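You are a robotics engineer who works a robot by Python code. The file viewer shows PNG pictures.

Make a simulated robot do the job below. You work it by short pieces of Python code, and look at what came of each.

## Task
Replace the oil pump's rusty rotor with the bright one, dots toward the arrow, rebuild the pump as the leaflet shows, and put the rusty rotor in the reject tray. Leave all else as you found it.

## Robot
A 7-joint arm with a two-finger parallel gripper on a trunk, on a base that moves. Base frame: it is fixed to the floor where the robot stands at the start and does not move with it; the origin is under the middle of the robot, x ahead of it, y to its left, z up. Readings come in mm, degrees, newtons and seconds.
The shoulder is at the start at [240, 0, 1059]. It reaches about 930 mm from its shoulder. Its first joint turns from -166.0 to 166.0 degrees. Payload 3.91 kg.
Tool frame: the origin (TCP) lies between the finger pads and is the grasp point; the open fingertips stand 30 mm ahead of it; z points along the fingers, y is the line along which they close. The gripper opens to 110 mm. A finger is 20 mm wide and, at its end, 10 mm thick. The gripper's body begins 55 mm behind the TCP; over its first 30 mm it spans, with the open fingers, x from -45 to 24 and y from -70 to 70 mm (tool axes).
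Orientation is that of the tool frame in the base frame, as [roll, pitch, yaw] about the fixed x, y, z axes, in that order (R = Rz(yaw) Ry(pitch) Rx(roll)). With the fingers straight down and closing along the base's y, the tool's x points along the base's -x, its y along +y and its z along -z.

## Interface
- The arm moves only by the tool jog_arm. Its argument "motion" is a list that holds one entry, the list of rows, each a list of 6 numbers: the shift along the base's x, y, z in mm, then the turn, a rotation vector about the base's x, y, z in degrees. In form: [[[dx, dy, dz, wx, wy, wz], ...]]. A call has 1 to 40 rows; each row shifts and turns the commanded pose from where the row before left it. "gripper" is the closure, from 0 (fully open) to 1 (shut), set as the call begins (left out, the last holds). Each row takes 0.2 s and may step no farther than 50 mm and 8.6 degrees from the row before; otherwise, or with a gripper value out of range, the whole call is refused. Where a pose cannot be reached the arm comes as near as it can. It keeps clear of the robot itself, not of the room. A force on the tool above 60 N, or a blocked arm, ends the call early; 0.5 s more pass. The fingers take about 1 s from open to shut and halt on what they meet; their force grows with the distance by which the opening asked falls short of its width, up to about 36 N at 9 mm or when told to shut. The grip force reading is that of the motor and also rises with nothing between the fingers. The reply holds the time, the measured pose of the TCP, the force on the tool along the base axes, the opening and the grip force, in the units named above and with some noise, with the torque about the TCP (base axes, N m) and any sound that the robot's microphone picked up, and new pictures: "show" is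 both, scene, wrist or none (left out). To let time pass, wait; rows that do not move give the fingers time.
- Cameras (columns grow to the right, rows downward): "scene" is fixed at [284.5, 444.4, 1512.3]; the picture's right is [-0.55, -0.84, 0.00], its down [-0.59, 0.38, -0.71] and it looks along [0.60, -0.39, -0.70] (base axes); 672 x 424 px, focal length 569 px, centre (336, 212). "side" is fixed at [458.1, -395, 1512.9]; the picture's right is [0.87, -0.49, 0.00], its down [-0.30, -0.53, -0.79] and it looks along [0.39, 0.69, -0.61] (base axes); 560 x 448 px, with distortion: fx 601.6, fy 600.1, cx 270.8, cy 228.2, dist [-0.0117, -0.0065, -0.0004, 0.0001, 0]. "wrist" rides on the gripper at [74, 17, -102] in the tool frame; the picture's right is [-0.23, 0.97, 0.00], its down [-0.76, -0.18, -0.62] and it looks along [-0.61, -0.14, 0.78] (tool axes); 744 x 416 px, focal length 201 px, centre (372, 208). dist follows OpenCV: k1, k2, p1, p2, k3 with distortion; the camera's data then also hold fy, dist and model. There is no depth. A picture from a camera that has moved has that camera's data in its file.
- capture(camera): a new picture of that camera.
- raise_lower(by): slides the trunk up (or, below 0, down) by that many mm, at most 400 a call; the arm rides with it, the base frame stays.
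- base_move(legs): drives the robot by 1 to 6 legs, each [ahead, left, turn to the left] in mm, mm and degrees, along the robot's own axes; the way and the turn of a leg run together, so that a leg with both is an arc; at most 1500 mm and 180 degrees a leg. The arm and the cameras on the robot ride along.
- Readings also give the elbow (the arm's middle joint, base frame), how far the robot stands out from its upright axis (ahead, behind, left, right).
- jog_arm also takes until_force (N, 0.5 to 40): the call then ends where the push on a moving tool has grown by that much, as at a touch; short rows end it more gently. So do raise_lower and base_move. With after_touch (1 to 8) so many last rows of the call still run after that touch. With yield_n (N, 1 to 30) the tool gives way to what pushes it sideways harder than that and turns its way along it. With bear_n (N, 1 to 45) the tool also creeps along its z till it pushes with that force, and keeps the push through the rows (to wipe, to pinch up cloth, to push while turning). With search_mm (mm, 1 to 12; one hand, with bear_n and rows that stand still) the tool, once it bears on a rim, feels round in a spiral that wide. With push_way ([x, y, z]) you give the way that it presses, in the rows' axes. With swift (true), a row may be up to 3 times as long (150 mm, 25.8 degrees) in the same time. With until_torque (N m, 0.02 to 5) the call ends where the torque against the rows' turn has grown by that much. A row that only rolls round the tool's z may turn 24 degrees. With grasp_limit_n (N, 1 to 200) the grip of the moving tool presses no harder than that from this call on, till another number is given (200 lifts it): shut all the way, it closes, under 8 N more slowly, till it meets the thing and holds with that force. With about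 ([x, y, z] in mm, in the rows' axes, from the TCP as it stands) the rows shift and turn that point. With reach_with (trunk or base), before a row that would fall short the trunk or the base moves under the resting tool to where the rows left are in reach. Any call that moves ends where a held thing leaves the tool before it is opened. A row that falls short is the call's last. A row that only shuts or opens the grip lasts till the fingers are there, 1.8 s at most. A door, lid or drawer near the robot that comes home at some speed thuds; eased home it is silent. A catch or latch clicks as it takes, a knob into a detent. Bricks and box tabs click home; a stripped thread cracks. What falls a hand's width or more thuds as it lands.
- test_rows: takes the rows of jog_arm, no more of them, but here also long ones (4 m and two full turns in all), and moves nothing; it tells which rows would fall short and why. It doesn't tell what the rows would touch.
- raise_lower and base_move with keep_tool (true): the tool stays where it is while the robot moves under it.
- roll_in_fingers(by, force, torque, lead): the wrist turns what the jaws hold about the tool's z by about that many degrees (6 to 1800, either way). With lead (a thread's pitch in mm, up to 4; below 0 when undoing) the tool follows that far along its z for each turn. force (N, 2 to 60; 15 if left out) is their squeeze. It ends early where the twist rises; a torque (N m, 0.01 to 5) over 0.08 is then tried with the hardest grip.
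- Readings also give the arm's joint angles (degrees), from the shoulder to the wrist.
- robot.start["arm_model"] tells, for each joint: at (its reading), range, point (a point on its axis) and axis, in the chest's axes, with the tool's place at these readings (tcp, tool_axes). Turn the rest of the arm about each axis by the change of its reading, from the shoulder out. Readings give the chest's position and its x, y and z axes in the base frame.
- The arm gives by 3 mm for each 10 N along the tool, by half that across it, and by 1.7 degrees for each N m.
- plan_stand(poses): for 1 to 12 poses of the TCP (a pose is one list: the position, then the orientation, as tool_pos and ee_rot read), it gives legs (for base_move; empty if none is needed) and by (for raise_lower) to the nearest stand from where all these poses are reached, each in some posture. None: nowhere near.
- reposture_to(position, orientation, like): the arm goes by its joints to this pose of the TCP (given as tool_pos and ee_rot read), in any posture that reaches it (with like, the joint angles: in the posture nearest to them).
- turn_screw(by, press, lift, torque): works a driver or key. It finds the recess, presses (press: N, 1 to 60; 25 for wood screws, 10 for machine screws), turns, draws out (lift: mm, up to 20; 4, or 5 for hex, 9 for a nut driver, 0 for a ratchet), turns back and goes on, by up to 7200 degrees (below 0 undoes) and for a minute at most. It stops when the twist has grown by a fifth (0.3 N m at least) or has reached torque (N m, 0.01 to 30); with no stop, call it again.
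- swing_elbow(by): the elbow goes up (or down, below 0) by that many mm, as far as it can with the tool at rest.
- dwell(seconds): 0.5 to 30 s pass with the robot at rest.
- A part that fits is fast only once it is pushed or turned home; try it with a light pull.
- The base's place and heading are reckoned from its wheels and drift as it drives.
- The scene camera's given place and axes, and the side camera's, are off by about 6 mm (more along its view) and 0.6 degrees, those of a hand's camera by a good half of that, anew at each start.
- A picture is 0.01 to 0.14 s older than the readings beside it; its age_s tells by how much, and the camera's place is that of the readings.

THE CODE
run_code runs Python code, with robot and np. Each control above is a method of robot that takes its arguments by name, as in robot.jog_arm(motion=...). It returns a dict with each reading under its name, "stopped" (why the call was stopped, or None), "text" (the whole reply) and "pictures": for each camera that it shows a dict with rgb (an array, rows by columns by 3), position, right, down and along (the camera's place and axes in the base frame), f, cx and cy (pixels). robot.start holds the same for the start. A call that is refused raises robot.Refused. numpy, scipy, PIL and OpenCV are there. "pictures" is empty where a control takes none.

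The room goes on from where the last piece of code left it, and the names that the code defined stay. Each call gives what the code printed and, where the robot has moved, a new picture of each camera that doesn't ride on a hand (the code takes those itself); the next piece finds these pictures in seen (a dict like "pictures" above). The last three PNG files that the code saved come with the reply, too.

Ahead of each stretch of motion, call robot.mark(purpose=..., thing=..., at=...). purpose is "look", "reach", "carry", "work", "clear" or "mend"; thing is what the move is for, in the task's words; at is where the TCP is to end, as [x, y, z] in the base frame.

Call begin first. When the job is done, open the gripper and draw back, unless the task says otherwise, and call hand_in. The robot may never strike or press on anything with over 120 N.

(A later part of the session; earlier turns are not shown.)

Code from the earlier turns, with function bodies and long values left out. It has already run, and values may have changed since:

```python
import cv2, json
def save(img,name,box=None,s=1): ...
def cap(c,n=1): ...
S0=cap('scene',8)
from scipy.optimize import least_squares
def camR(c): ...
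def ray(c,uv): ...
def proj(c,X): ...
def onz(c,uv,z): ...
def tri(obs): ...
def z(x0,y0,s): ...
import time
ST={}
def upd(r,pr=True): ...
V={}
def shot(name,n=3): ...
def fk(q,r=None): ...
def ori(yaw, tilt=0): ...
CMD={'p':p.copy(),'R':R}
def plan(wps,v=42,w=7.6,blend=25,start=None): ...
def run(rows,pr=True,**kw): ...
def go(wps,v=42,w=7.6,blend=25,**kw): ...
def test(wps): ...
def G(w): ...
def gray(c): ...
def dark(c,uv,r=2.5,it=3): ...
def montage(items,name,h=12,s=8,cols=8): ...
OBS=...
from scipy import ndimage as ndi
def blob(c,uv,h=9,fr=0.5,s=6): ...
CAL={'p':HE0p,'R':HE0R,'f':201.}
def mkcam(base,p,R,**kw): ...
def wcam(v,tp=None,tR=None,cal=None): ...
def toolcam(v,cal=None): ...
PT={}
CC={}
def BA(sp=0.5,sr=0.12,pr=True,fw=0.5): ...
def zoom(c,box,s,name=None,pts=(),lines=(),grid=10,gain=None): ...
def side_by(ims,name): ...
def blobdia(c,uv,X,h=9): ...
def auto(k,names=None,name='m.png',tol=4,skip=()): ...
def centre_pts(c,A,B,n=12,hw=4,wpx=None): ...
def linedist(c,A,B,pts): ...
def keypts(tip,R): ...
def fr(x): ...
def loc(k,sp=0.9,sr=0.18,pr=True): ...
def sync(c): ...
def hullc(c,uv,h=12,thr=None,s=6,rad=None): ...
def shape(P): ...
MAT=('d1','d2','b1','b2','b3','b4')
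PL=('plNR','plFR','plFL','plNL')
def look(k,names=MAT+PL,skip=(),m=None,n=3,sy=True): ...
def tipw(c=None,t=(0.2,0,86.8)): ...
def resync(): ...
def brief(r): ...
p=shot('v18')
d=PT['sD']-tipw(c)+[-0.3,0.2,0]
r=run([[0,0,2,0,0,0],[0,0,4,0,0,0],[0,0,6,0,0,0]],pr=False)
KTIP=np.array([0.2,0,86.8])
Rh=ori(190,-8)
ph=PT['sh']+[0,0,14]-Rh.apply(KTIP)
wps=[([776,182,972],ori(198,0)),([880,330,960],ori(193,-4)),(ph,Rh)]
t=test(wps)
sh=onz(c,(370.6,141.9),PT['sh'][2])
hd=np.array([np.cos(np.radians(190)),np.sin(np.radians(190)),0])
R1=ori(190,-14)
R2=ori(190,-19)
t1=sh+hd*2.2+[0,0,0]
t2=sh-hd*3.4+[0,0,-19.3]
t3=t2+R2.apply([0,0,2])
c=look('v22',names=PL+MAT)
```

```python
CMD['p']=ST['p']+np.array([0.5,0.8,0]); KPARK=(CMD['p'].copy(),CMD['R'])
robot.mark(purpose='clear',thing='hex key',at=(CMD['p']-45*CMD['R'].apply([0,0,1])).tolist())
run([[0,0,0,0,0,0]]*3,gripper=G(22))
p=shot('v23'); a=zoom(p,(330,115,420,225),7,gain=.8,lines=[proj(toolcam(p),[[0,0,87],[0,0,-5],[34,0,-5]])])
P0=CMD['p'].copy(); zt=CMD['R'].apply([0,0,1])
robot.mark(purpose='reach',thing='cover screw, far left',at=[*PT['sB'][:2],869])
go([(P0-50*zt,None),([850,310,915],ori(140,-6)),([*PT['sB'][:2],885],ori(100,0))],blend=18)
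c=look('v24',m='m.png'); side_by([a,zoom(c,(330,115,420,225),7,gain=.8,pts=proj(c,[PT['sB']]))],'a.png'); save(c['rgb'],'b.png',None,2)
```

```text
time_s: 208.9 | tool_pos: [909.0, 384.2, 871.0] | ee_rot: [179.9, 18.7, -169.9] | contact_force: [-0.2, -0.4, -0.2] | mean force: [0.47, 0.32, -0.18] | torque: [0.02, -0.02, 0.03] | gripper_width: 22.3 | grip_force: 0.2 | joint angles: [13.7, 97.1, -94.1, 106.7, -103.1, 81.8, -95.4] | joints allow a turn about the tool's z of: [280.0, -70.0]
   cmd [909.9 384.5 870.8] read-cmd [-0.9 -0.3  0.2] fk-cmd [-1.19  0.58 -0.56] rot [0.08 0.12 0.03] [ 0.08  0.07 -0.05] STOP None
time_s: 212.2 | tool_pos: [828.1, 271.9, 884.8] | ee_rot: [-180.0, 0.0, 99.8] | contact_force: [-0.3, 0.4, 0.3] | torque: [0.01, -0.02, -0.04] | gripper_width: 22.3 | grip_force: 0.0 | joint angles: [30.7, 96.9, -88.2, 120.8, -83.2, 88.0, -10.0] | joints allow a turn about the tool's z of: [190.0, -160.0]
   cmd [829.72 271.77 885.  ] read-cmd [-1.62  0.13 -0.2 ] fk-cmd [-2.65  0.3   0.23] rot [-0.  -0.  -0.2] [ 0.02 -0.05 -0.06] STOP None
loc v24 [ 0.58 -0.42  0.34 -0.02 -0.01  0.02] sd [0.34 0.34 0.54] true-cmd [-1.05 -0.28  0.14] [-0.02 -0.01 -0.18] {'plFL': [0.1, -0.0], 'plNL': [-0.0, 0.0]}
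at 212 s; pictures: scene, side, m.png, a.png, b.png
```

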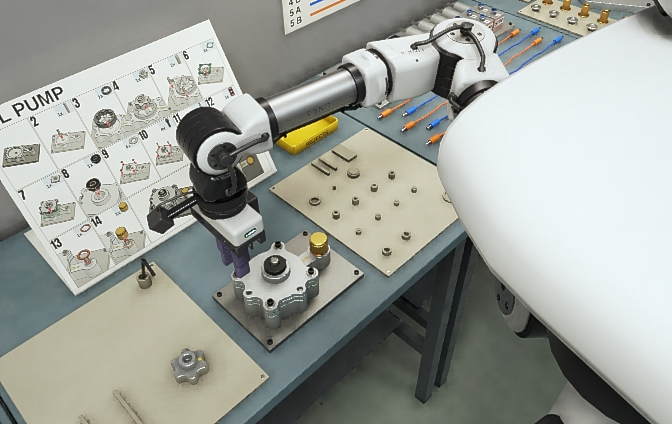

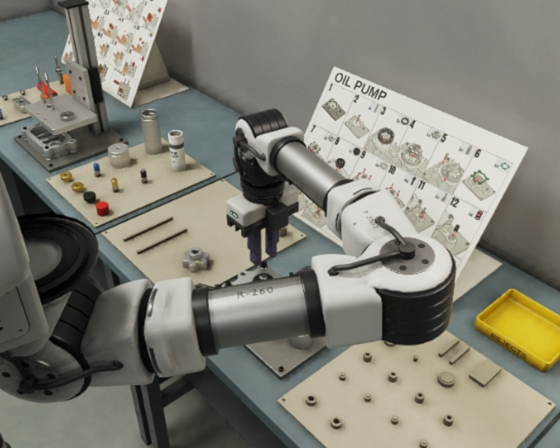

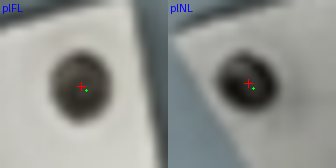

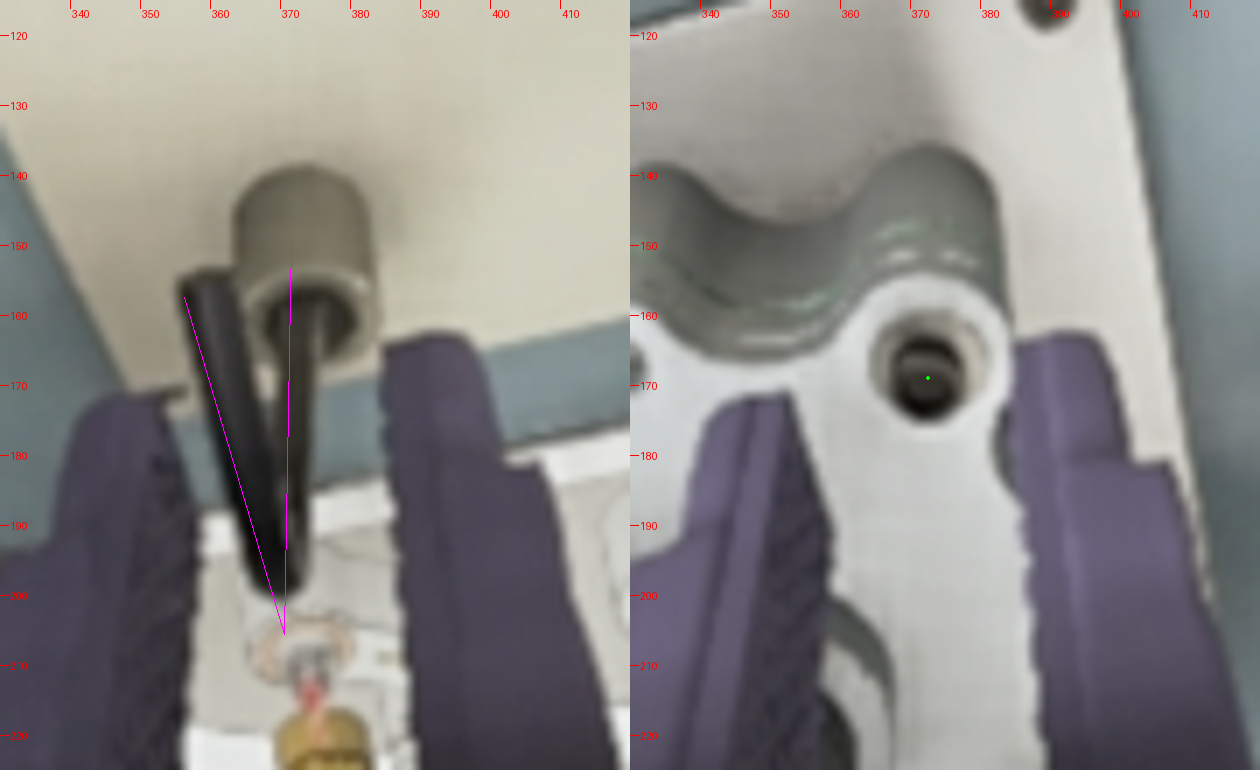

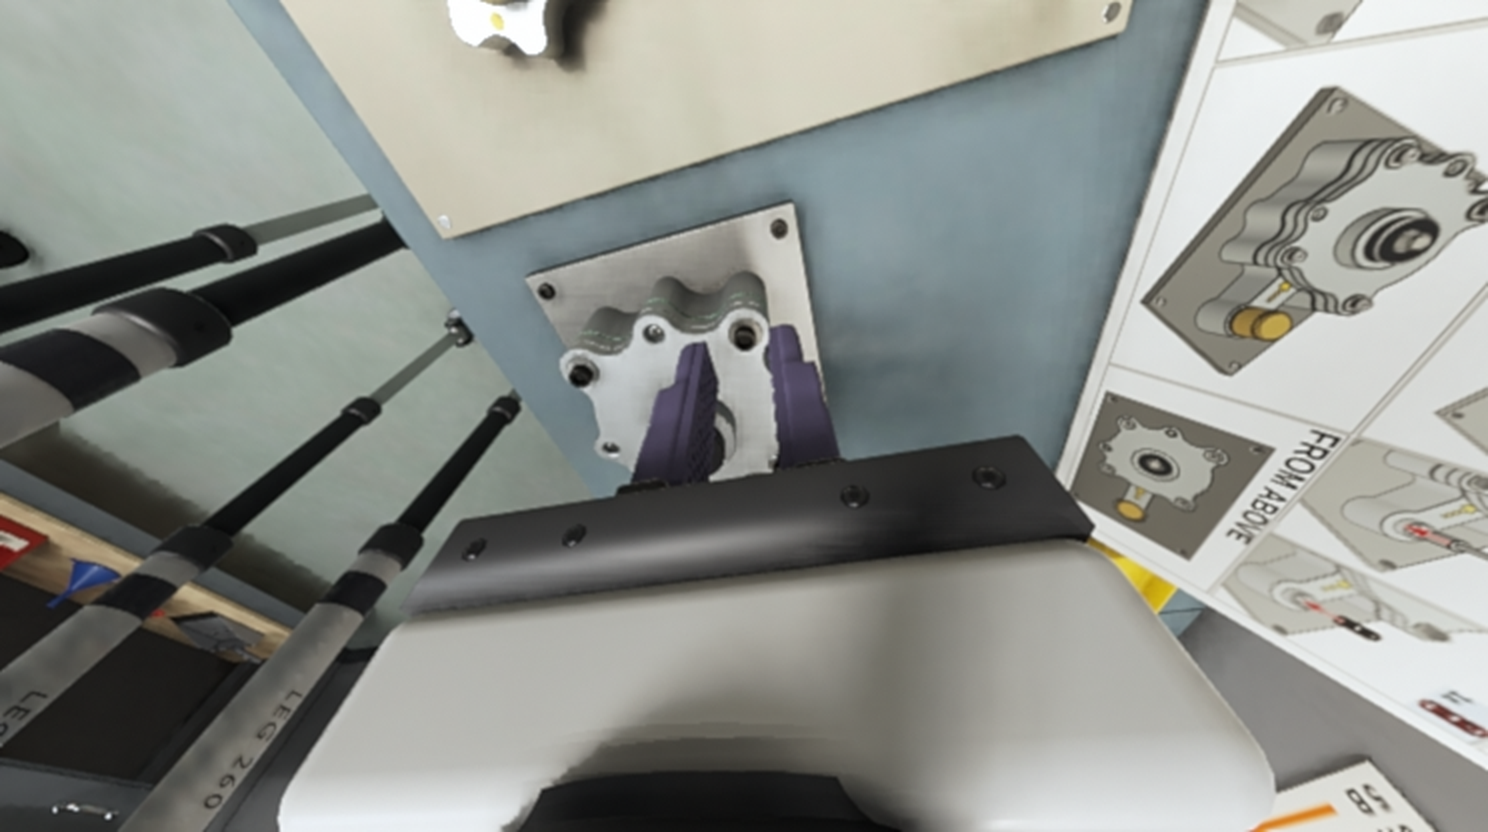

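```python
def circ(X,r,n=48,a0=0,a1=360):
    a=np.radians(np.linspace(a0,a1,n,endpoint=False)); return np.c_[X[0]+r*np.cos(a),X[1]+r*np.sin(a),np.full(n,X[2])]
def edge_pts(c,X,r,pol,hw=2.0,n=48,minmag=8,a0=0,a1=360,g=None):
    """edge points near the projected circle; pol=+1: brighter outside"""
    g=gray(c) if g is None else g; P=proj(c,circ(X,r,n,a0,a1)); Q=proj(c,circ(X,r,n,a0+1,a1+1)); cen=proj(c,X)[0]; out=[]; s=np.linspace(-hw,hw,int(hw*10)+1)
    for p,q in zip(P,Q):
        t=(q-p)/np.linalg.norm(q-p); nn=np.array([-t[1],t[0]]); nn*=np.sign(nn@(p-cen))
        f=lambda o: ndi.map_coordinates(g,[p[1]+(s+o)*nn[1]-.5,p[0]+(s+o)*nn[0]-.5],order=3,prefilter=False)
        d=(f(.5)-f(-.5)); d=np.abs(d) if pol==0 else d*pol; i=np.argmax(d)
        if d[i]>minmag and 0<i<len(s)-1:
            o=0.5*(d[i-1]-d[i+1])/(d[i-1]-2*d[i]+d[i+1]-1e-9)*(s[1]-s[0]); out.append(p+nn*(s[i]+o))
    return np.array(out).reshape(-1,2)
def fitc(c,pts,z,X0,r=None):
    W=np.array([onz(c,u,z)[:2] for u in pts])
    f=(lambda x: np.linalg.norm(W-x[:2],axis=1)-x[2]) if r is None else (lambda x: np.r_[np.linalg.norm(W-x[:2],axis=1)-r,x[2]-r])
    s=least_squares(f,[X0[0],X0[1],r or np.linalg.norm(W-X0[:2],axis=1).mean()],loss='soft_l1',f_scale=.15)
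    return s.x,np.median(np.abs(s.fun))
it=[]
for k,n,h,rad,thr in [('v24','sB',11,7.5,75),('v24','sA',11,7.5,70),('v17','sB',10,6.5,None),('v19','sA',11,7,None),('v19','sB',10,6,None),('v20','sB',8,5,None),('v20','sA',10,6,None),('v16','sA',9,5.5,None),('v21','sB',20,15,70),('v14','sB',9,5.5,None),('v14','sA',8,5,None),('v15','sA',8,5,None),('v15','sD',8,5,None),('v17','sD',8,5,None)]:
    uv=proj(CC[k],PT[n])[0]
    if not(8<uv[0]<736 and 8<uv[1]<300): continue
    b,H=hullc(V[k],uv,h,thr,rad=rad); it.append((V[k],b,k+n,np.r_[H,[uv]]))
montage(it,'a.png',h=16,s=7,cols=7); CAND=it
```

```text
at 212 s; pictures: a.png
```

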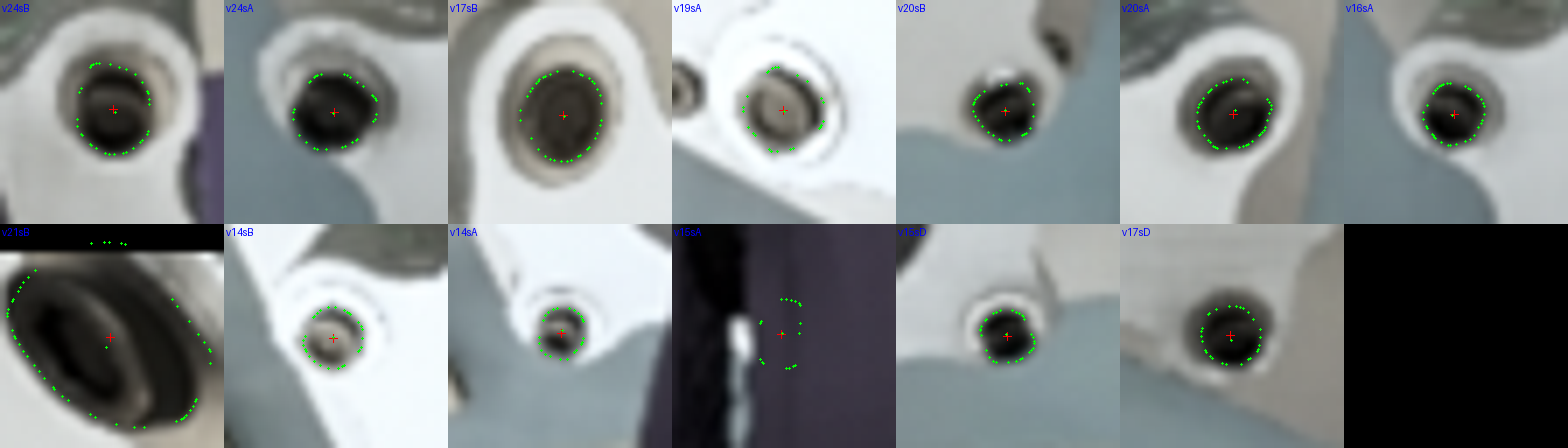

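```python
for v,b,lab,_ in CAND:
    if lab not in('v21sB','v15sA','v17sD'): OBS[lab[:3]][lab[3:]]=b
OBS['v20'].pop('plFL',None); OBS.pop('v22',None)
OBS['v24']['mat1FR']=blob(V['v24'],(555.5,5.8),h=7)
OBS['v24']['mat1NR']=np.array([222.8,110.8])
t=time.time(); BA(sp=0.9,sr=0.17,pr=False); print(time.time()-t)
print({n:PT[n] for n in('sA','sB','sC','sD','shaft','b1','b4','sh','plFR')},CAL)
def multifit(views,X0,r0,pol,hw=1.6,fixz=False,minmag=8,rng=None,its=2):
    x=np.r_[X0,r0].astype(float)
    for _ in range(its):
        E={k:edge_pts(CC[k],x[:3],x[3],pol,hw,minmag=minmag,**(rng or {}).get(k,{})) for k in views}
        def f(y):
            z=X0[2] if fixz else y[2]
            return np.concatenate([np.array([np.linalg.norm(onz(CC[k],u,z)[:2]-y[:2])-y[3] for u in E[k]]) for k in views]+[[(y[2]-X0[2])*.05]])
        s=least_squares(f,x,loss='cauchy',f_scale=.2); x=s.x
    return x,np.median(np.abs(s.fun)),E
its=[]
for n,vs in [('sB',['v24','v17','v16','v15','v21']),('sA',['v24','v20','v16','v17']),('sC',['v13','v14','v10','v21']),('sD',['v19','v20','v10'])]:
    x,e,E=multifit(vs,PT[n]-[0,0,3],6.5,1,hw=2); print(n,x,e)
    for k in vs: its.append((CC[k],proj(CC[k],x[:3])[0],k+n,np.r_[E[k]]))
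montage(its,'a.png',h=16,s=6,cols=8)
```

```text
12.123954057693481
{'sA': array([754.96, 256.71, 840.49]), 'sB': array([829.38, 272.03, 840.41]), 'sC': array([845.56, 193.49, 840.45]), 'sD': array([771.12, 178.23, 840.52]), 'shaft': array([801.35, 222.45, 865.39]), 'b1': array([891.24,  55.32, 798.11]), 'b4': array([921.36, -91.48, 798.12]), 'sh': array([935.54, 390.48, 807.51]), 'plFR': array([883.41, 124.05, 791.38])} {'p': array([  77.16,   19.18, -107.09]), 'R': Rotation.from_matrix(array([[-0.22, -0.76, -0.61],
                            [ 0.97, -0.17, -0.14],
                            [ 0.01, -0.62,  0.78]])), 'f': np.float64(200.76399816624308)}
sB [829.28 274.12 841.53   6.72] 0.2754030269691712
sA [755.07 256.9  837.35   7.26] 0.17946220816068337
sC [846.19 193.41 838.05   6.64] 0.39646507241225226
sD [771.16 178.66 836.54   7.18] 0.1669827829654893
at 212 s; pictures: a.png
```

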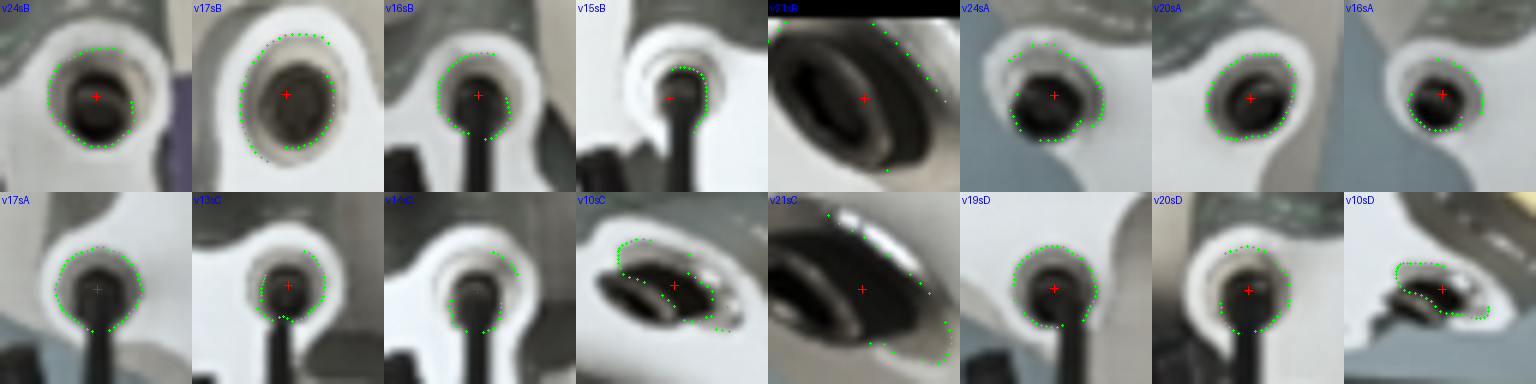

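```python
sync(CC['v24'])
go([([*PT['sB'][:2],869.2],ori(100,0))],v=14,gripper=G(17))
c=look('v25',names=PL); print(c['tp2']-PT['sB'])
a=zoom(c,(335,140,415,215),9,gain=.8,pts=proj(c,[PT['sB']]))
robot.mark(purpose='work',thing='run out cover screw, far left',at=[*PT['sB'][:2],875])
if np.linalg.norm((c['tp2']-PT['sB'])[:2])<1.0:
    r=upd(robot.roll_in_fingers(by=-1800,force=20,lead=-0.8))
    p=shot('v26'); side_by([a,zoom(p,(335,140,415,215),9,gain=.8)],'a.png')
else: a.save('a.png')
```

```text
time_s: 213.3 | tool_pos: [828.9, 272.1, 868.1] | ee_rot: [-179.9, -0.1, 99.9] | contact_force: [0.5, -0.2, -0.1] | torque: [0.01, 0.0, -0.01] | gripper_width: 17.4 | grip_force: 0.0 | joint angles: [30.5, 95.7, -90.3, 120.6, -85.0, 86.9, -10.0] | joints allow a turn about the tool's z of: [190.0, -160.0]
   cmd [829.38 272.03 869.2 ] read-cmd [-0.48  0.07 -1.1 ] fk-cmd [-0.97  0.14 -1.36] rot [ 0.08  0.12 -0.1 ] [-0.05  0.24 -0.21] STOP None
loc v25 [ 0.69 -0.42  0.63 -0.01 -0.02 -0.09] sd [0.3  0.3  0.52] true-cmd [ 0.21 -0.35 -0.47] [ 0.07  0.09 -0.19] {'plFL': [0.1, 0.1], 'plNL': [-0.1, -0.0]}
[ 0.21 -0.35 28.32]
time_s: 283.0 | tool_pos: [828.4, 273.4, 872.2] | ee_rot: [-179.8, -0.1, -118.8] | contact_force: [1.1, -0.3, -0.1] | mean force: [-0.13, 0.04, 0.21] | torque: [0.03, 0.02, 0.02] | gripper_width: 16.5 | grip_force: 0.1 | joint angles: [30.4, 98.0, -91.0, 120.7, -83.8, 85.3, -151.3] | fingers rolled: -1040.0 | strokes: 7
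at 283 s; pictures: scene, side, a.png
```

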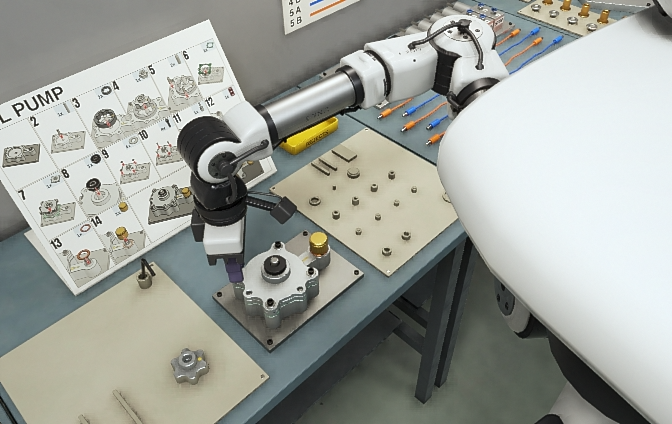

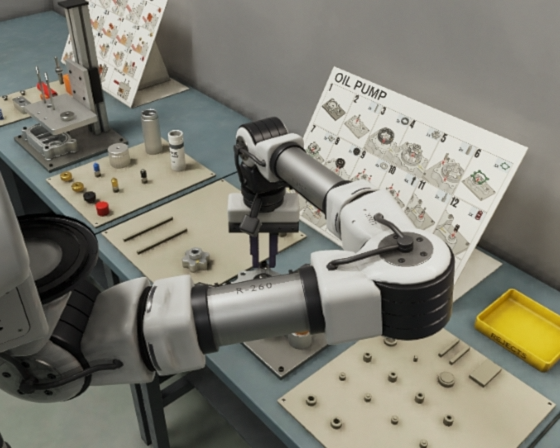

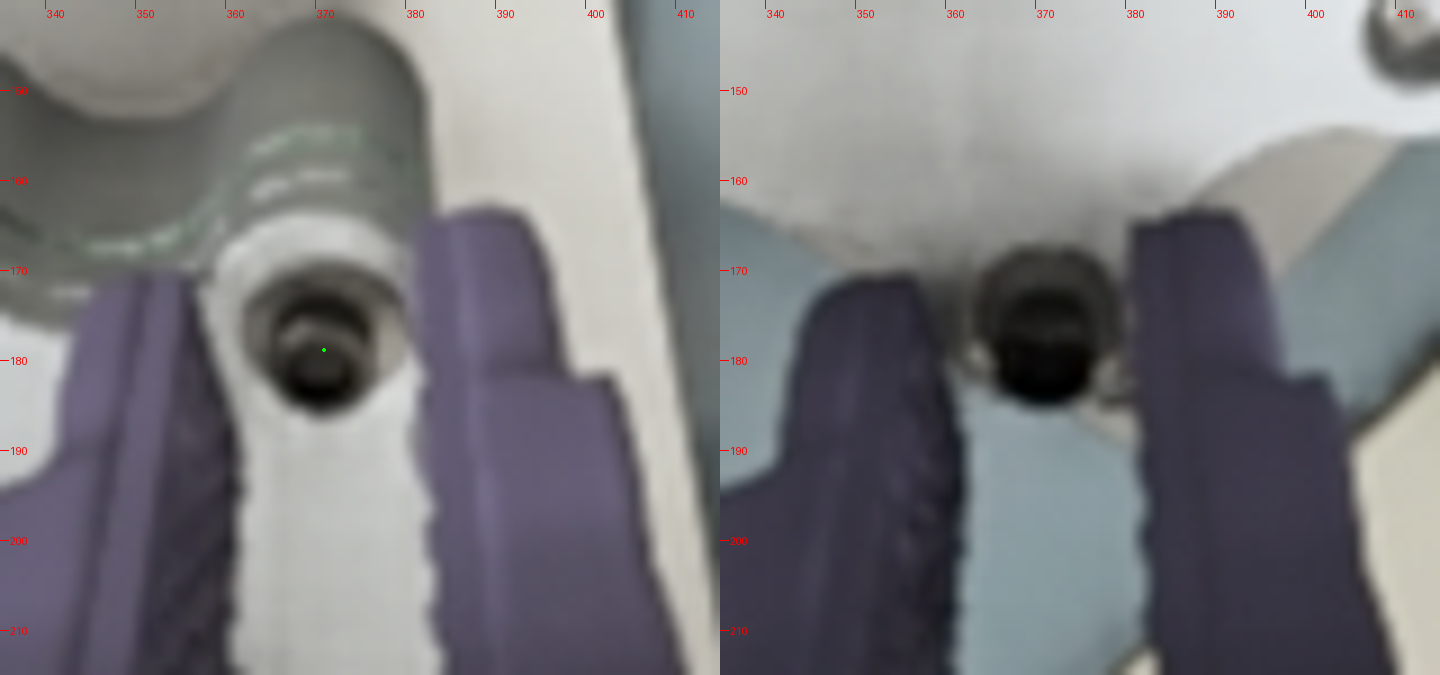

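```python
auto('v26',names=PL+MAT+('sA','sC','sD'),name='m.png',tol=3); c=loc('v26'); sync(c); print(c['tp2']-PT['sB'])
b,H=hullc(V['v26'],(370.8,178.4),10,18,rad=7.5); zoom(c,(355,160,390,195),20,'a.png',pts=np.r_[H,[b]],gain=.5)
o,d=ray(c,b); z_=(np.dot(PT['sB'][:2]-o[:2],d[:2])/np.dot(d[:2],d[:2])); print(o+d*z_-PT['sB'])
```

```text
loc v26 [-0.22 -0.19  0.07 -0.13 -0.64 -0.05] sd [0.25 0.25 0.38] true-cmd [-1.4   1.52  3.54] [ -0.99  -0.07 141.33] {'plFR': [-0.0, 0.0], 'plNL': [-0.4, 0.1], 'sA': [0.3, -0.1]}
[-1.19  1.18 31.86]
[-0.85  0.83  2.74]
at 283 s; pictures: m.png, a.png
```

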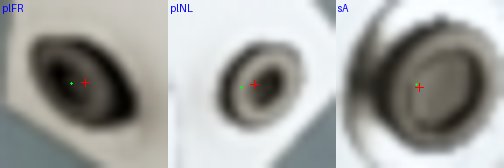

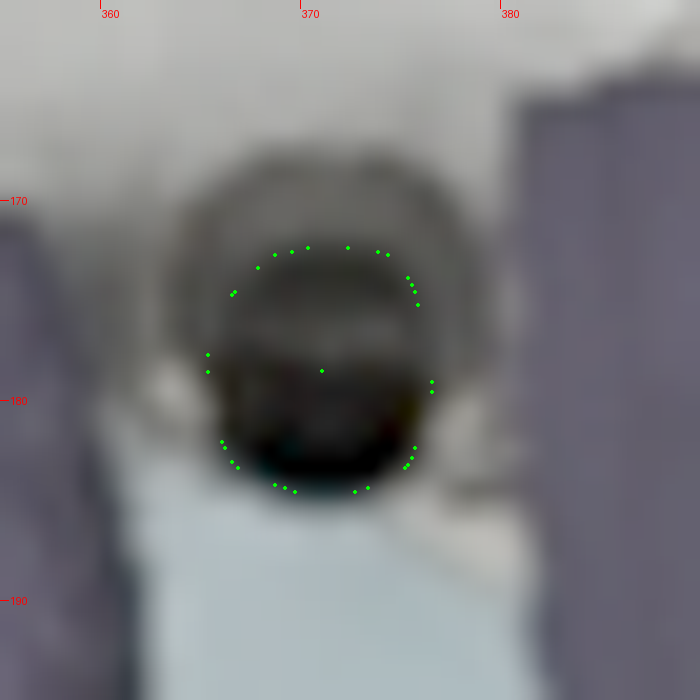

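```python
def sil(c,X,r,h,n=40):
    P=np.r_[proj(c,circ(np.array(X)+[0,0,h/2],r,24)),proj(c,circ(np.array(X)-[0,0,h/2],r,24))]
    H=cv2.convexHull(P.astype(np.float32))[:,0].astype(float); H=np.r_[H,H[:1]]
    L=np.r_[0,np.cumsum(np.linalg.norm(np.diff(H,axis=0),axis=1))]; s=np.linspace(0,L[-1],n,endpoint=False)
    Q=np.c_[np.interp(s,L,H[:,0]),np.interp(s,L,H[:,1])]
    T=np.roll(Q,-1,0)-np.roll(Q,1,0); N=np.c_[T[:,1],-T[:,0]]; N/=np.linalg.norm(N,axis=1)[:,None]
    N*=np.sign(((Q-Q.mean(0))*N).sum(1))[:,None]; return Q,N
def match(c,Q,N,pol=1,rng=3.0,sat=35,g=None):
    g=gray(c) if g is None else g
    def sc(D):
        P=Q[None]+D[:,None]; f=lambda o: ndi.map_coordinates(g,[(P+o*N)[...,1]-.5,(P+o*N)[...,0]-.5],order=1,mode='nearest')
        d=f(.7)-f(-.7); d=np.abs(d) if pol==0 else d*pol
        return (np.tanh(d/sat)+d/200).mean(1)
    b=np.zeros(2)
    for R_,st in ((rng,.3),(.4,.05)):
        a=np.arange(-R_,R_+1e-6,st); D=np.array(np.meshgrid(a,a)).reshape(2,-1).T+b; s=sc(D); b=D[np.argmax(s)]
    return b,s.max()
best=[]
for r_ in (3.5,3.75,4,4.25,4.5):
    for h_ in (2,3,4,5):
        best.append((np.mean([match(CC[k],*sil(CC[k],PT[n],r_,h_),rng=1.5)[1] for k,n in [('v21','plFL'),('v24','plFL'),('v24','plNL'),('v10','plFR'),('v4','plFR'),('v4','plNR'),('v1','plNR'),('v17','plFL')]]),r_,h_))
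print(sorted(best)[-4:])
best=[]
for r_ in (4,4.25,4.5,4.75):
    for h_ in (4,5,6):
        best.append((np.mean([match(CC[k],*sil(CC[k],PT[n],r_,h_),rng=1.5)[1] for k,n in [('v24','sA'),('v24','sB'),('v10','sC'),('v1','sC'),('v17','sB'),('v20','sA'),('v25','sA')]]),r_,h_))
print(sorted(best)[-4:])
```

```text
[(np.float64(1.4110789851653425), 4, 2), (np.float64(1.4133571749673686), 3.75, 4), (np.float64(1.418331044751402), 3.75, 3), (np.float64(1.419197474347563), 4, 3)]
[(np.float64(1.2963455878657968), 4.75, 4), (np.float64(1.2978979892577187), 4.5, 6), (np.float64(1.2989132869506488), 4.75, 5), (np.float64(1.3042469948138253), 4.5, 5)]
at 283 s; pictures: none, as the robot has not moved
```

```python
def handmask(v):
    a=v['rgb'].astype(int); m=((a[...,2]-a[...,1]>6)&(a[...,0]-a[...,1]>1))
    M=np.zeros(m.shape,np.uint8); M[140:270,280:480]=m[140:270,280:480]
    M=cv2.morphologyEx(M,cv2.MORPH_OPEN,np.ones((3,3),np.uint8))
    cv2.fillPoly(M,[np.array([[138,416],[142,385],[200,300],[228,256],[512,215],[550,262],[640,385],[640,416]])],1)
    if v['w']<6: cv2.fillPoly(M,[np.array([[352,155],[362,153],[368,146],[375,146],[375,205],[365,205]])],1)
    if v['w']>70: cv2.fillPoly(M,[np.array([[225,256],[512,215],[548,228],[548,210],[225,250]])],1)
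    return cv2.dilate(M,np.ones((3,3),np.uint8))>0
def auto(k,names=None,name=None,tol=3,skip=(),c=None):
    c=c or wcam(V[k]); o={}; it=[]; M=handmask(V[k])
    for n in (names or PT):
        if n in skip or n not in PT: continue
        q=(PT[n]-c['position'])@camR(c).T
        if q[2]<30: continue
        uv=proj(c,PT[n])[0]
        head=n[:2]=='pl' or n in('sA','sB','sC','sD')
        Q,N=sil(c,PT[n],*((3.9,3) if n[:2]=='pl' else (4.45,5) if head else (4.1,0) if n[0]=='d' else (2.8,0)))
        if Q[:,0].min()<2 or Q[:,0].max()>742 or Q[:,1].min()<2 or Q[:,1].max()>414: continue
        if M[Q[:,1].astype(int),Q[:,0].astype(int)].mean()>0.08: continue
        if head:
            b,s=match(c,Q,N,rng=tol)
            if s<0.85: continue
            b=uv+b
        else:
            if np.ptp(Q,axis=0).min()<2.5: continue
            try: b=blob(V[k],uv,h=int(np.clip(np.ptp(Q,axis=0).max()*.9+3,8,18)))
            except Exception: continue
        if np.linalg.norm(b-uv)<tol: o[n]=b; it.append((V[k],b,k+n,Q+b-uv))
    OBS[k]=o
    if it and name: montage(it,name,h=12,s=7,cols=8)
    return it
ALL=[]
for k in [k for k in OBS if k[0]=='v']+['v18']:
    old=dict(OBS.get(k,{})); i=int(k[1:])
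    sk=[n for n,ii in(('sC',14),('sB',25)) if i>=ii]+({'v15':['sB'],'v16':['sB'],'v17':['sA'],'v18':['sA'],'v19':['sD'],'v20':['sD'],'v13':[]}.get(k,[]))
    it=auto(k,names=PL+('sA','sB','sC','sD'),skip=sk,c=CC.get(k) if k!='v26' else None,tol=2.5 if k not in('v26','v18') else 5); ALL+=it
    OBS[k].update({n:u for n,u in old.items() if n[:2]!='pl' and n not in('sA','sB','sC','sD')})
montage(ALL,'a.png',h=12,s=5,cols=13)
```

```text
at 283 s; pictures: a.png
```

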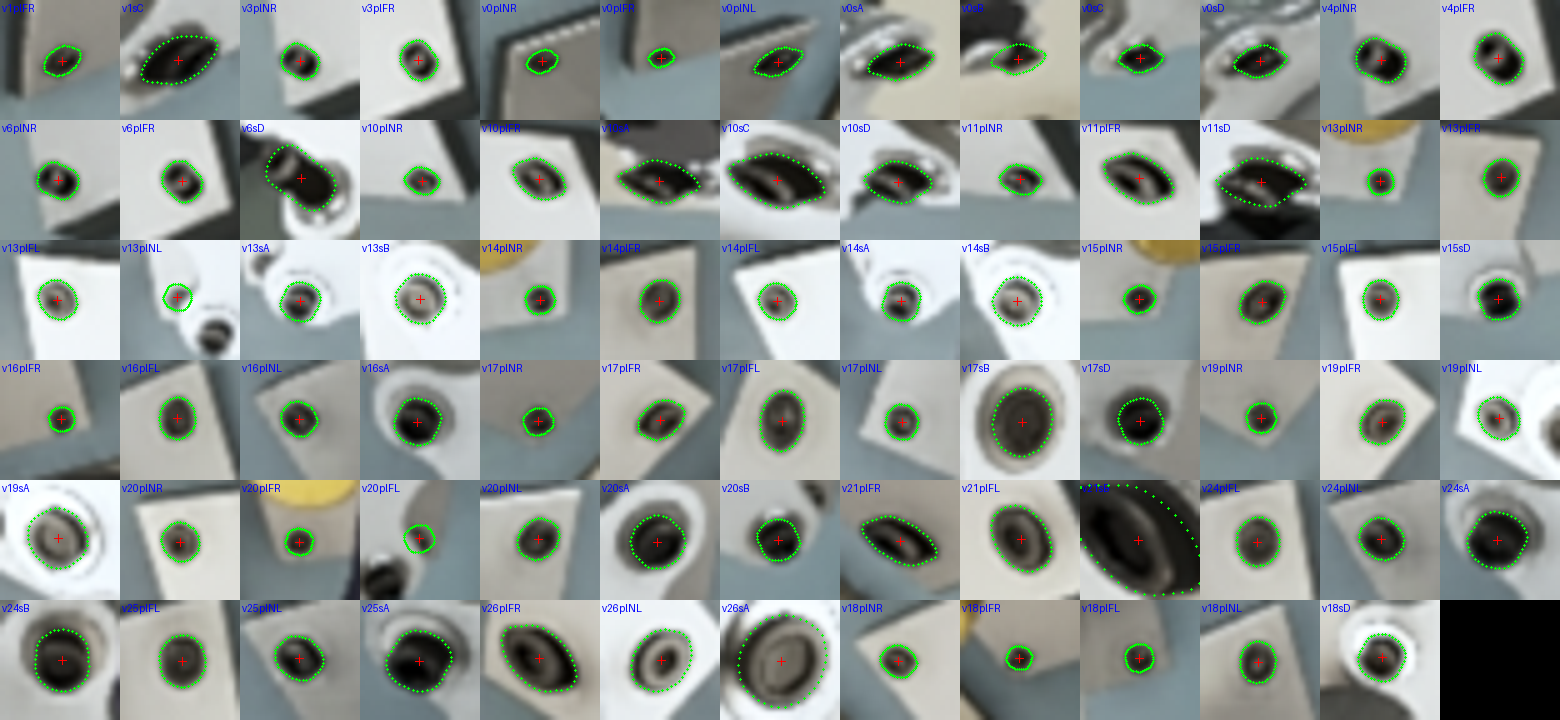

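```python
for k,n in [('v13','plNL'),('v20','plFL'),('v0','sB'),('v21','sB'),('v10','sA'),('v11','sD')]: OBS[k].pop(n,None)
import inspect
BA(sp=0.9,sr=0.17,pr=True)
c=CC['v26']; print(c['tp2']-PT['sB'])
```

```text
HE [ 3.38  2.25 -5.06 -0.12 -0.13 -0.38 -0.17 -0.22  0.73] sd [0.39 0.23 0.5  0.07 0.06 0.07 0.35 0.18 0.19] cost 40.53866277476148
v1 [-0.46 -0.45  1.11  0.17  0.03 -0.05] {}
v2 [ 0.55  0.12 -0.47  0.   -0.03 -0.05] {}
v3 [ 0.2  -0.82  0.26  0.    0.04 -0.05] {}
v0 [ 2.75 -1.26 -0.22  0.07 -0.01 -0.16] {}
S [ 5.22 -4.56 -8.42  0.59 -0.43 -0.28] {}
D [-1.04 -8.03 -1.44  0.02 -0.35 -0.11] {}
v4 [-0.18 -0.66  0.81 -0.02  0.09  0.07] {}
v7 [ 0.18  0.84  0.51  0.   -0.   -0.15] {}
v6 [-0.3   0.2   0.    0.03  0.13  0.01] {}
v10 [-1.12  0.08 -0.35 -0.09 -0.    0.05] {}
v8 [-0.16  0.79 -0.98  0.01  0.01  0.  ] {}
v11 [ 0.23 -0.29  0.25  0.02  0.02  0.03] {}
v13 [ 0.08  0.66 -0.02  0.08 -0.08  0.04] {}
v14 [-0.41 -0.04 -0.08  0.08  0.03 -0.01] {}
v15 [ 0.34  0.15 -0.38 -0.05  0.02  0.06] {}
v16 [-0.36 -0.02  0.04 -0.01  0.02 -0.06] {}
v17 [-0.67  0.15 -0.76  0.03 -0.11  0.1 ] {}
v19 [-1.31 -0.2   0.35  0.02  0.06  0.01] {}
v20 [ 1.29 -0.01  0.21  0.12 -0.07  0.05] {}
v21 [-0.29  0.31 -0.7  -0.05  0.01  0.06] {}
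v24 [ 0.18  0.05  0.29  0.03 -0.01  0.15] {}
v25 [ 0.4  -0.24  0.03 -0.02 -0.01 -0.02] {}
v26 [ 0.8  -0.86 -0.44 -0.02 -0.07  0.  ] {}
v18 [ 0.61  0.47  0.46 -0.01 -0.08 -0.02] {}
fing [[-0.4, -0.1], [0.2, -0.1], [0.1, -0.1], [0.0, 0.1], [0.2, -0.3], [-0.1, -0.2], [0.5, 0.0]]
plFR [883.12 124.11 791.38] [0.28 0.29 0.48]
sC [845.32 193.69 840.47] [0.3  0.32 0.47]
d1 [773.61  31.3  794.14] [0.3  0.3  0.49]
d2 [783.7  -17.61 794.15] [0.32 0.32 0.49]
b1 [891.04  55.32 798.09] [0.26 0.27 0.46]
b2 [901.13   6.38 798.12] [0.27 0.28 0.46]
b4 [921.23 -91.49 798.11] [0.34 0.36 0.47]
mFL [1020.93  110.45  786.1 ] [0.42 0.61 0.76]
b3 [911.16 -42.55 798.07] [0.3  0.31 0.46]
mNR [ 792.21 -198.43  785.58] [0.94 1.67 1.41]
plNR [763.78  99.61 791.44] [0.35 0.33 0.51]
plNL [727.03 277.64 791.39] [0.39 0.38 0.53]
sA [754.74 256.8  840.49] [0.33 0.32 0.48]
sD [770.92 178.36 840.49] [0.3  0.3  0.47]
mFR [1073.15 -140.98  785.6 ] [4.5  3.87 3.06]
plFL [846.36 302.16 791.33] [0.35 0.35 0.54]
mat1FR [967.41 368.35 786.12] [1.21 0.67 1.63]
sh [935.17 390.73 807.34] [0.82 0.58 1.18]
sB [829.15 272.15 840.46] [0.31 0.31 0.48]
shaft [801.07 222.47 865.47] [0.4  0.37 0.62]
mat1NR [688.27 311.96 785.91] [0.74 0.61 1.02]
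[ 0.05  0.39 31.3 ]
at 283 s; pictures: none, as the robot has not moved
```

```python
def yaw_now():
    # continuous yaw from joint 7
    y=np.degrees(np.arctan2(*CMD['R'].apply([1,0,0])[1::-1])); ref=ST['yaw0']-ST['q'][6]
    return y+360*np.round((ref-y)/360)
def rollrows(a,dz=0,dxy=(0,0),vmax=23.5):
    n=int(np.ceil(abs(a)/vmax+0.9)); w=np.ones(n); w[0]=w[-1]=0.55; w/=w.sum()
    return w
def roll(a,dz=0,dxy=(0,0),pre=0,post=0,vmax=23.5,**kw):
    w=rollrows(a,vmax=vmax); ax=-CMD['R'].apply([0,0,1])
    rows=[[0]*6]*pre+[[dxy[0]*f,dxy[1]*f,dz*f,*(ax*a*f)] for f in w]+[[0]*6]*post
    return run([[float(x) for x in r] for r in rows],pr=False,**kw)
sync(CC['v26'])
print(CMD['R'].as_euler('xyz',degrees=True),ST['q'][6])
try:
    r=roll(-305,dz=-0.3,dxy=(-0.05,-0.39),gripper=G(15)); brief(r); print(r['joint angles'])
    r=roll(305,dz=0.68+1.3,pre=1,gripper=1.0,grasp_limit_n=25); brief(r); print(r['grip_force'])
except robot.Refused as e: print('refused',e)
```

```text
[-179.73   -0.08 -118.8 ] -151.3
286.5 [828.2, 273.2, 872.4] [-179.8, -0.3, -63.7] F [-1.2, -0.4, 0.8] T [-0.01, 0.0, 0.03] w 14.6 None []
[29.7, 108.3, -96.9, 120.8, -77.6, 75.3, 152.1]
290.6 [828.9, 272.2, 872.9] [180.0, 0.0, -118.6] F [-1.6, 0.0, -5.7] T [-0.02, 0.01, -0.03] w 8.4 None []
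24.6
at 291 s; pictures: scene, side
```

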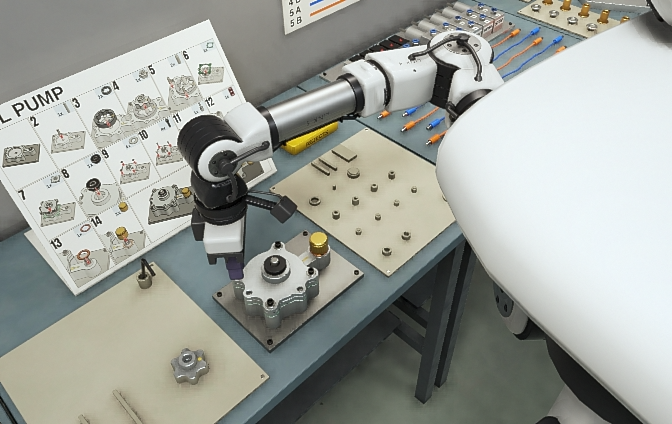

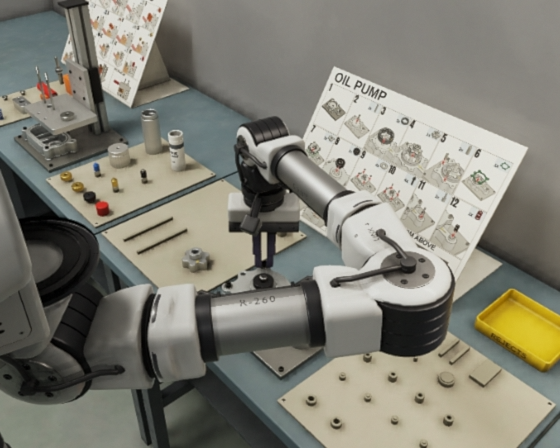

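```python
def headpx(p,zc=28.8,r=4.45,tol=4):
    c=toolcam(p); Q,N=sil(c,[0,0,zc],r,5)
    # circ() is horizontal in the given frame, which here is the tool frame
    m=np.abs(N[:,0])<0.8 if p['w']<11 else np.ones(len(Q),bool)
    b,s=match(c,Q[m],N[m],rng=tol,sat=15); return b,s
def undo(n,first_open=True,pitch=0.8,A=305):
    for i in range(n):
        if first_open or i:
            r=roll(-A,dz=-1.3,pre=1,gripper=G(15))
            if r['stopped']: brief(r); return None
        p=shot('tmp',1); hp=headpx(p)
        r=roll(A,dz=pitch*A/360+1.3,pre=1,gripper=1.0,grasp_limit_n=25); TURN[-1]+=A
        print(hp[0],round(hp[1],2),end=' '); brief(r)
        if r['stopped'] or abs(r['gripper_width']-8.4)>1.5 or np.hypot(*r['contact_force'][:2])>7: return None
        if r['contact_force'][2]>-1.8: return True
    return False
TURN=[1040+305+74]
print(undo(4)); print(TURN)
p=shot('v27'); zoom(p,(335,140,415,215),9,'a.png',gain=.7)
```

```text
[0.7 0.1] 1.26 298.5 [829.5, 272.1, 875.8] [180.0, -0.1, -118.7] F [0.3, 0.5, -0.1] T [0.01, 0.0, 0.02] w 8.2 None []
True
[1724]
at 298 s; pictures: scene, side, a.png
```

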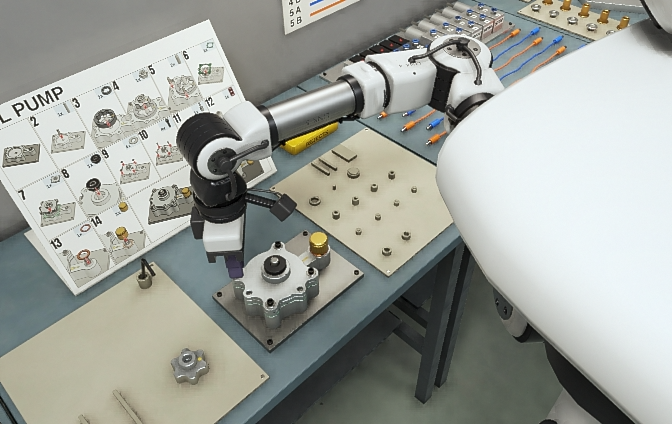

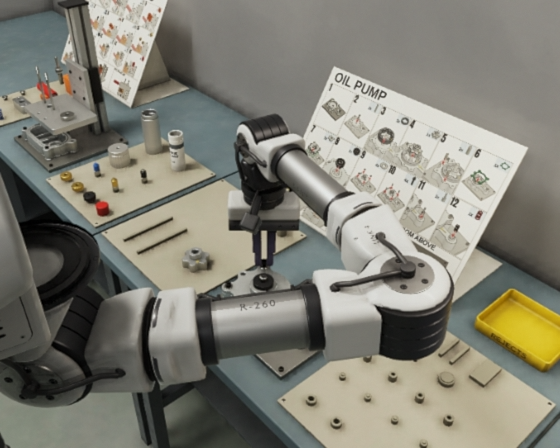

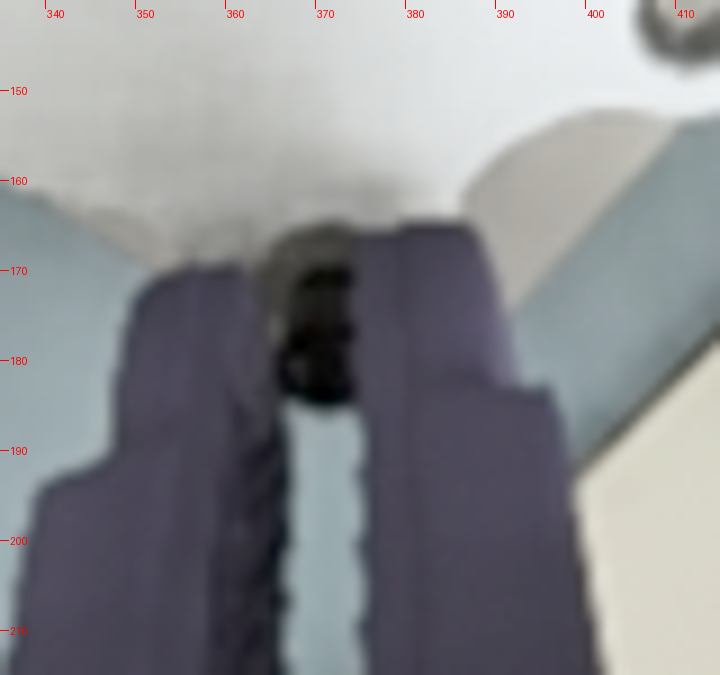

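```python
robot.mark(purpose='carry',thing='cover screw to its bush',at=[*PT['b4'][:2],838])
r=run([[0,0,2,0,0,0],[0,0,4,0,0,0],[0,0,5,0,0,0],[0,0,5,0,0,0],[0,0,5,0,0,0],[0,0,5,0,0,0]],until_force=6)
FE=PL+MAT
c=look('v28',names=FE+('sA','sD'))
S1=cap('scene',6); cS=dict(CC['S'],rgb=S1['rgb'])
side_by([zoom(c,(345,135,400,200),12,gain=.7,pts=proj(toolcam(c),[[0,0,z_] for z_ in (26.3,31.3,41.3,51.3)])),zoom(cS,(215,235,265,300),12,gain=.7,pts=proj(cS,[c['tp2']-[0,0,z_] for z_ in (26.3,31.3,41.3,51.3)]))],'a.png')
```

```text
time_s: 300.2 | tool_pos: [830.7, 273.5, 902.0] | ee_rot: [180.0, -0.2, -118.7] | contact_force: [-0.1, 0.5, 0.9] | torque: [0.03, 0.03, -0.02] | gripper_width: 8.2 | grip_force: 25.0 | joint angles: [30.3, 95.8, -84.0, 119.7, -81.9, 92.5, -151.4] | joints allow a turn about the tool's z of: [330.0, -20.0]
   cmd [829.15 272.15 900.12] read-cmd [1.55 1.35 1.88] fk-cmd [ 1.98 -0.14  2.06] rot [0.02 0.29 0.1 ] [ 0.01  0.29 -0.08] STOP None
loc v28 [-0.54 -0.65 -0.17 -0.06 -0.06 -0.09] sd [0.26 0.3  0.39] true-cmd [1.   0.7  1.72] [-0.04  0.23  0.01] {'plFR': [-0.0, -0.0], 'plNL': [-0.1, 0.0], 'sA': [0.1, -0.0]}
at 300 s; pictures: scene, side, a.png
```

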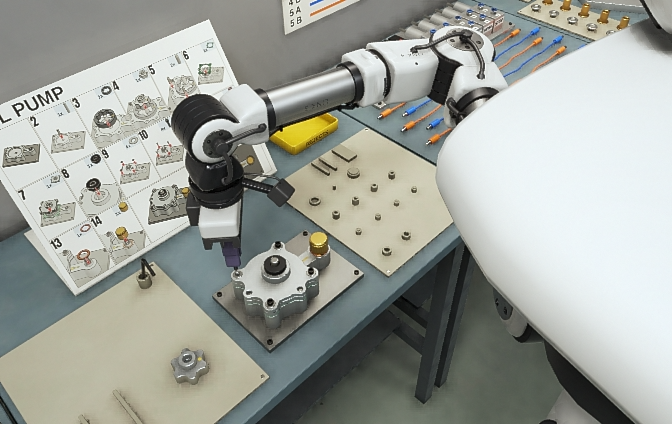

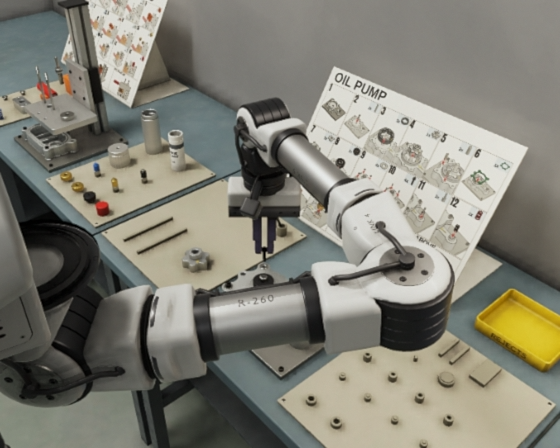

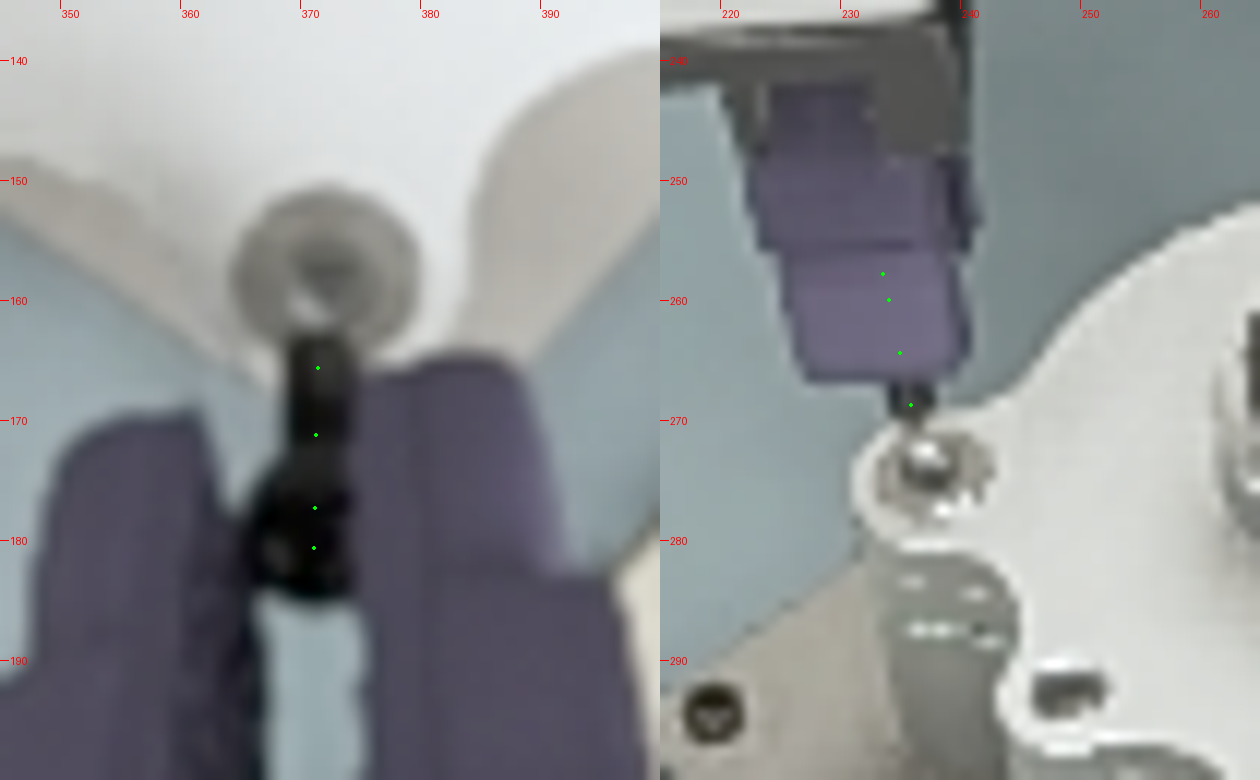

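```python
ZW=837.9
pts=edge_pts(c,[*PT['sB'][:2],ZW-.4],7.4,1,hw=3); x,e=fitc(c,pts,ZW-.4,PT['sB']); print(x,e,x[:2]-PT['sB'][:2])
side_by([zoom(c,(360,145,385,170),24,gain=.9,pts=pts,lines=[proj(c,circ([*PT['sB'][:2],ZW],7.5)),proj(c,circ([*PT['sB'][:2],ZW],2.65))]),zoom(cS,(228,264,248,284),24,gain=.9,lines=[proj(cS,circ([*PT['sB'][:2],ZW],7.5))]),zoom(S0,(228,264,248,284),24,gain=.9,lines=[proj(cS,circ([*PT['sB'][:2],ZW],7.5))])],'a.png')
```

```text
[829.13 272.37   7.26] 0.066818774931793 [-0.02  0.22]
at 300 s; pictures: a.png
```

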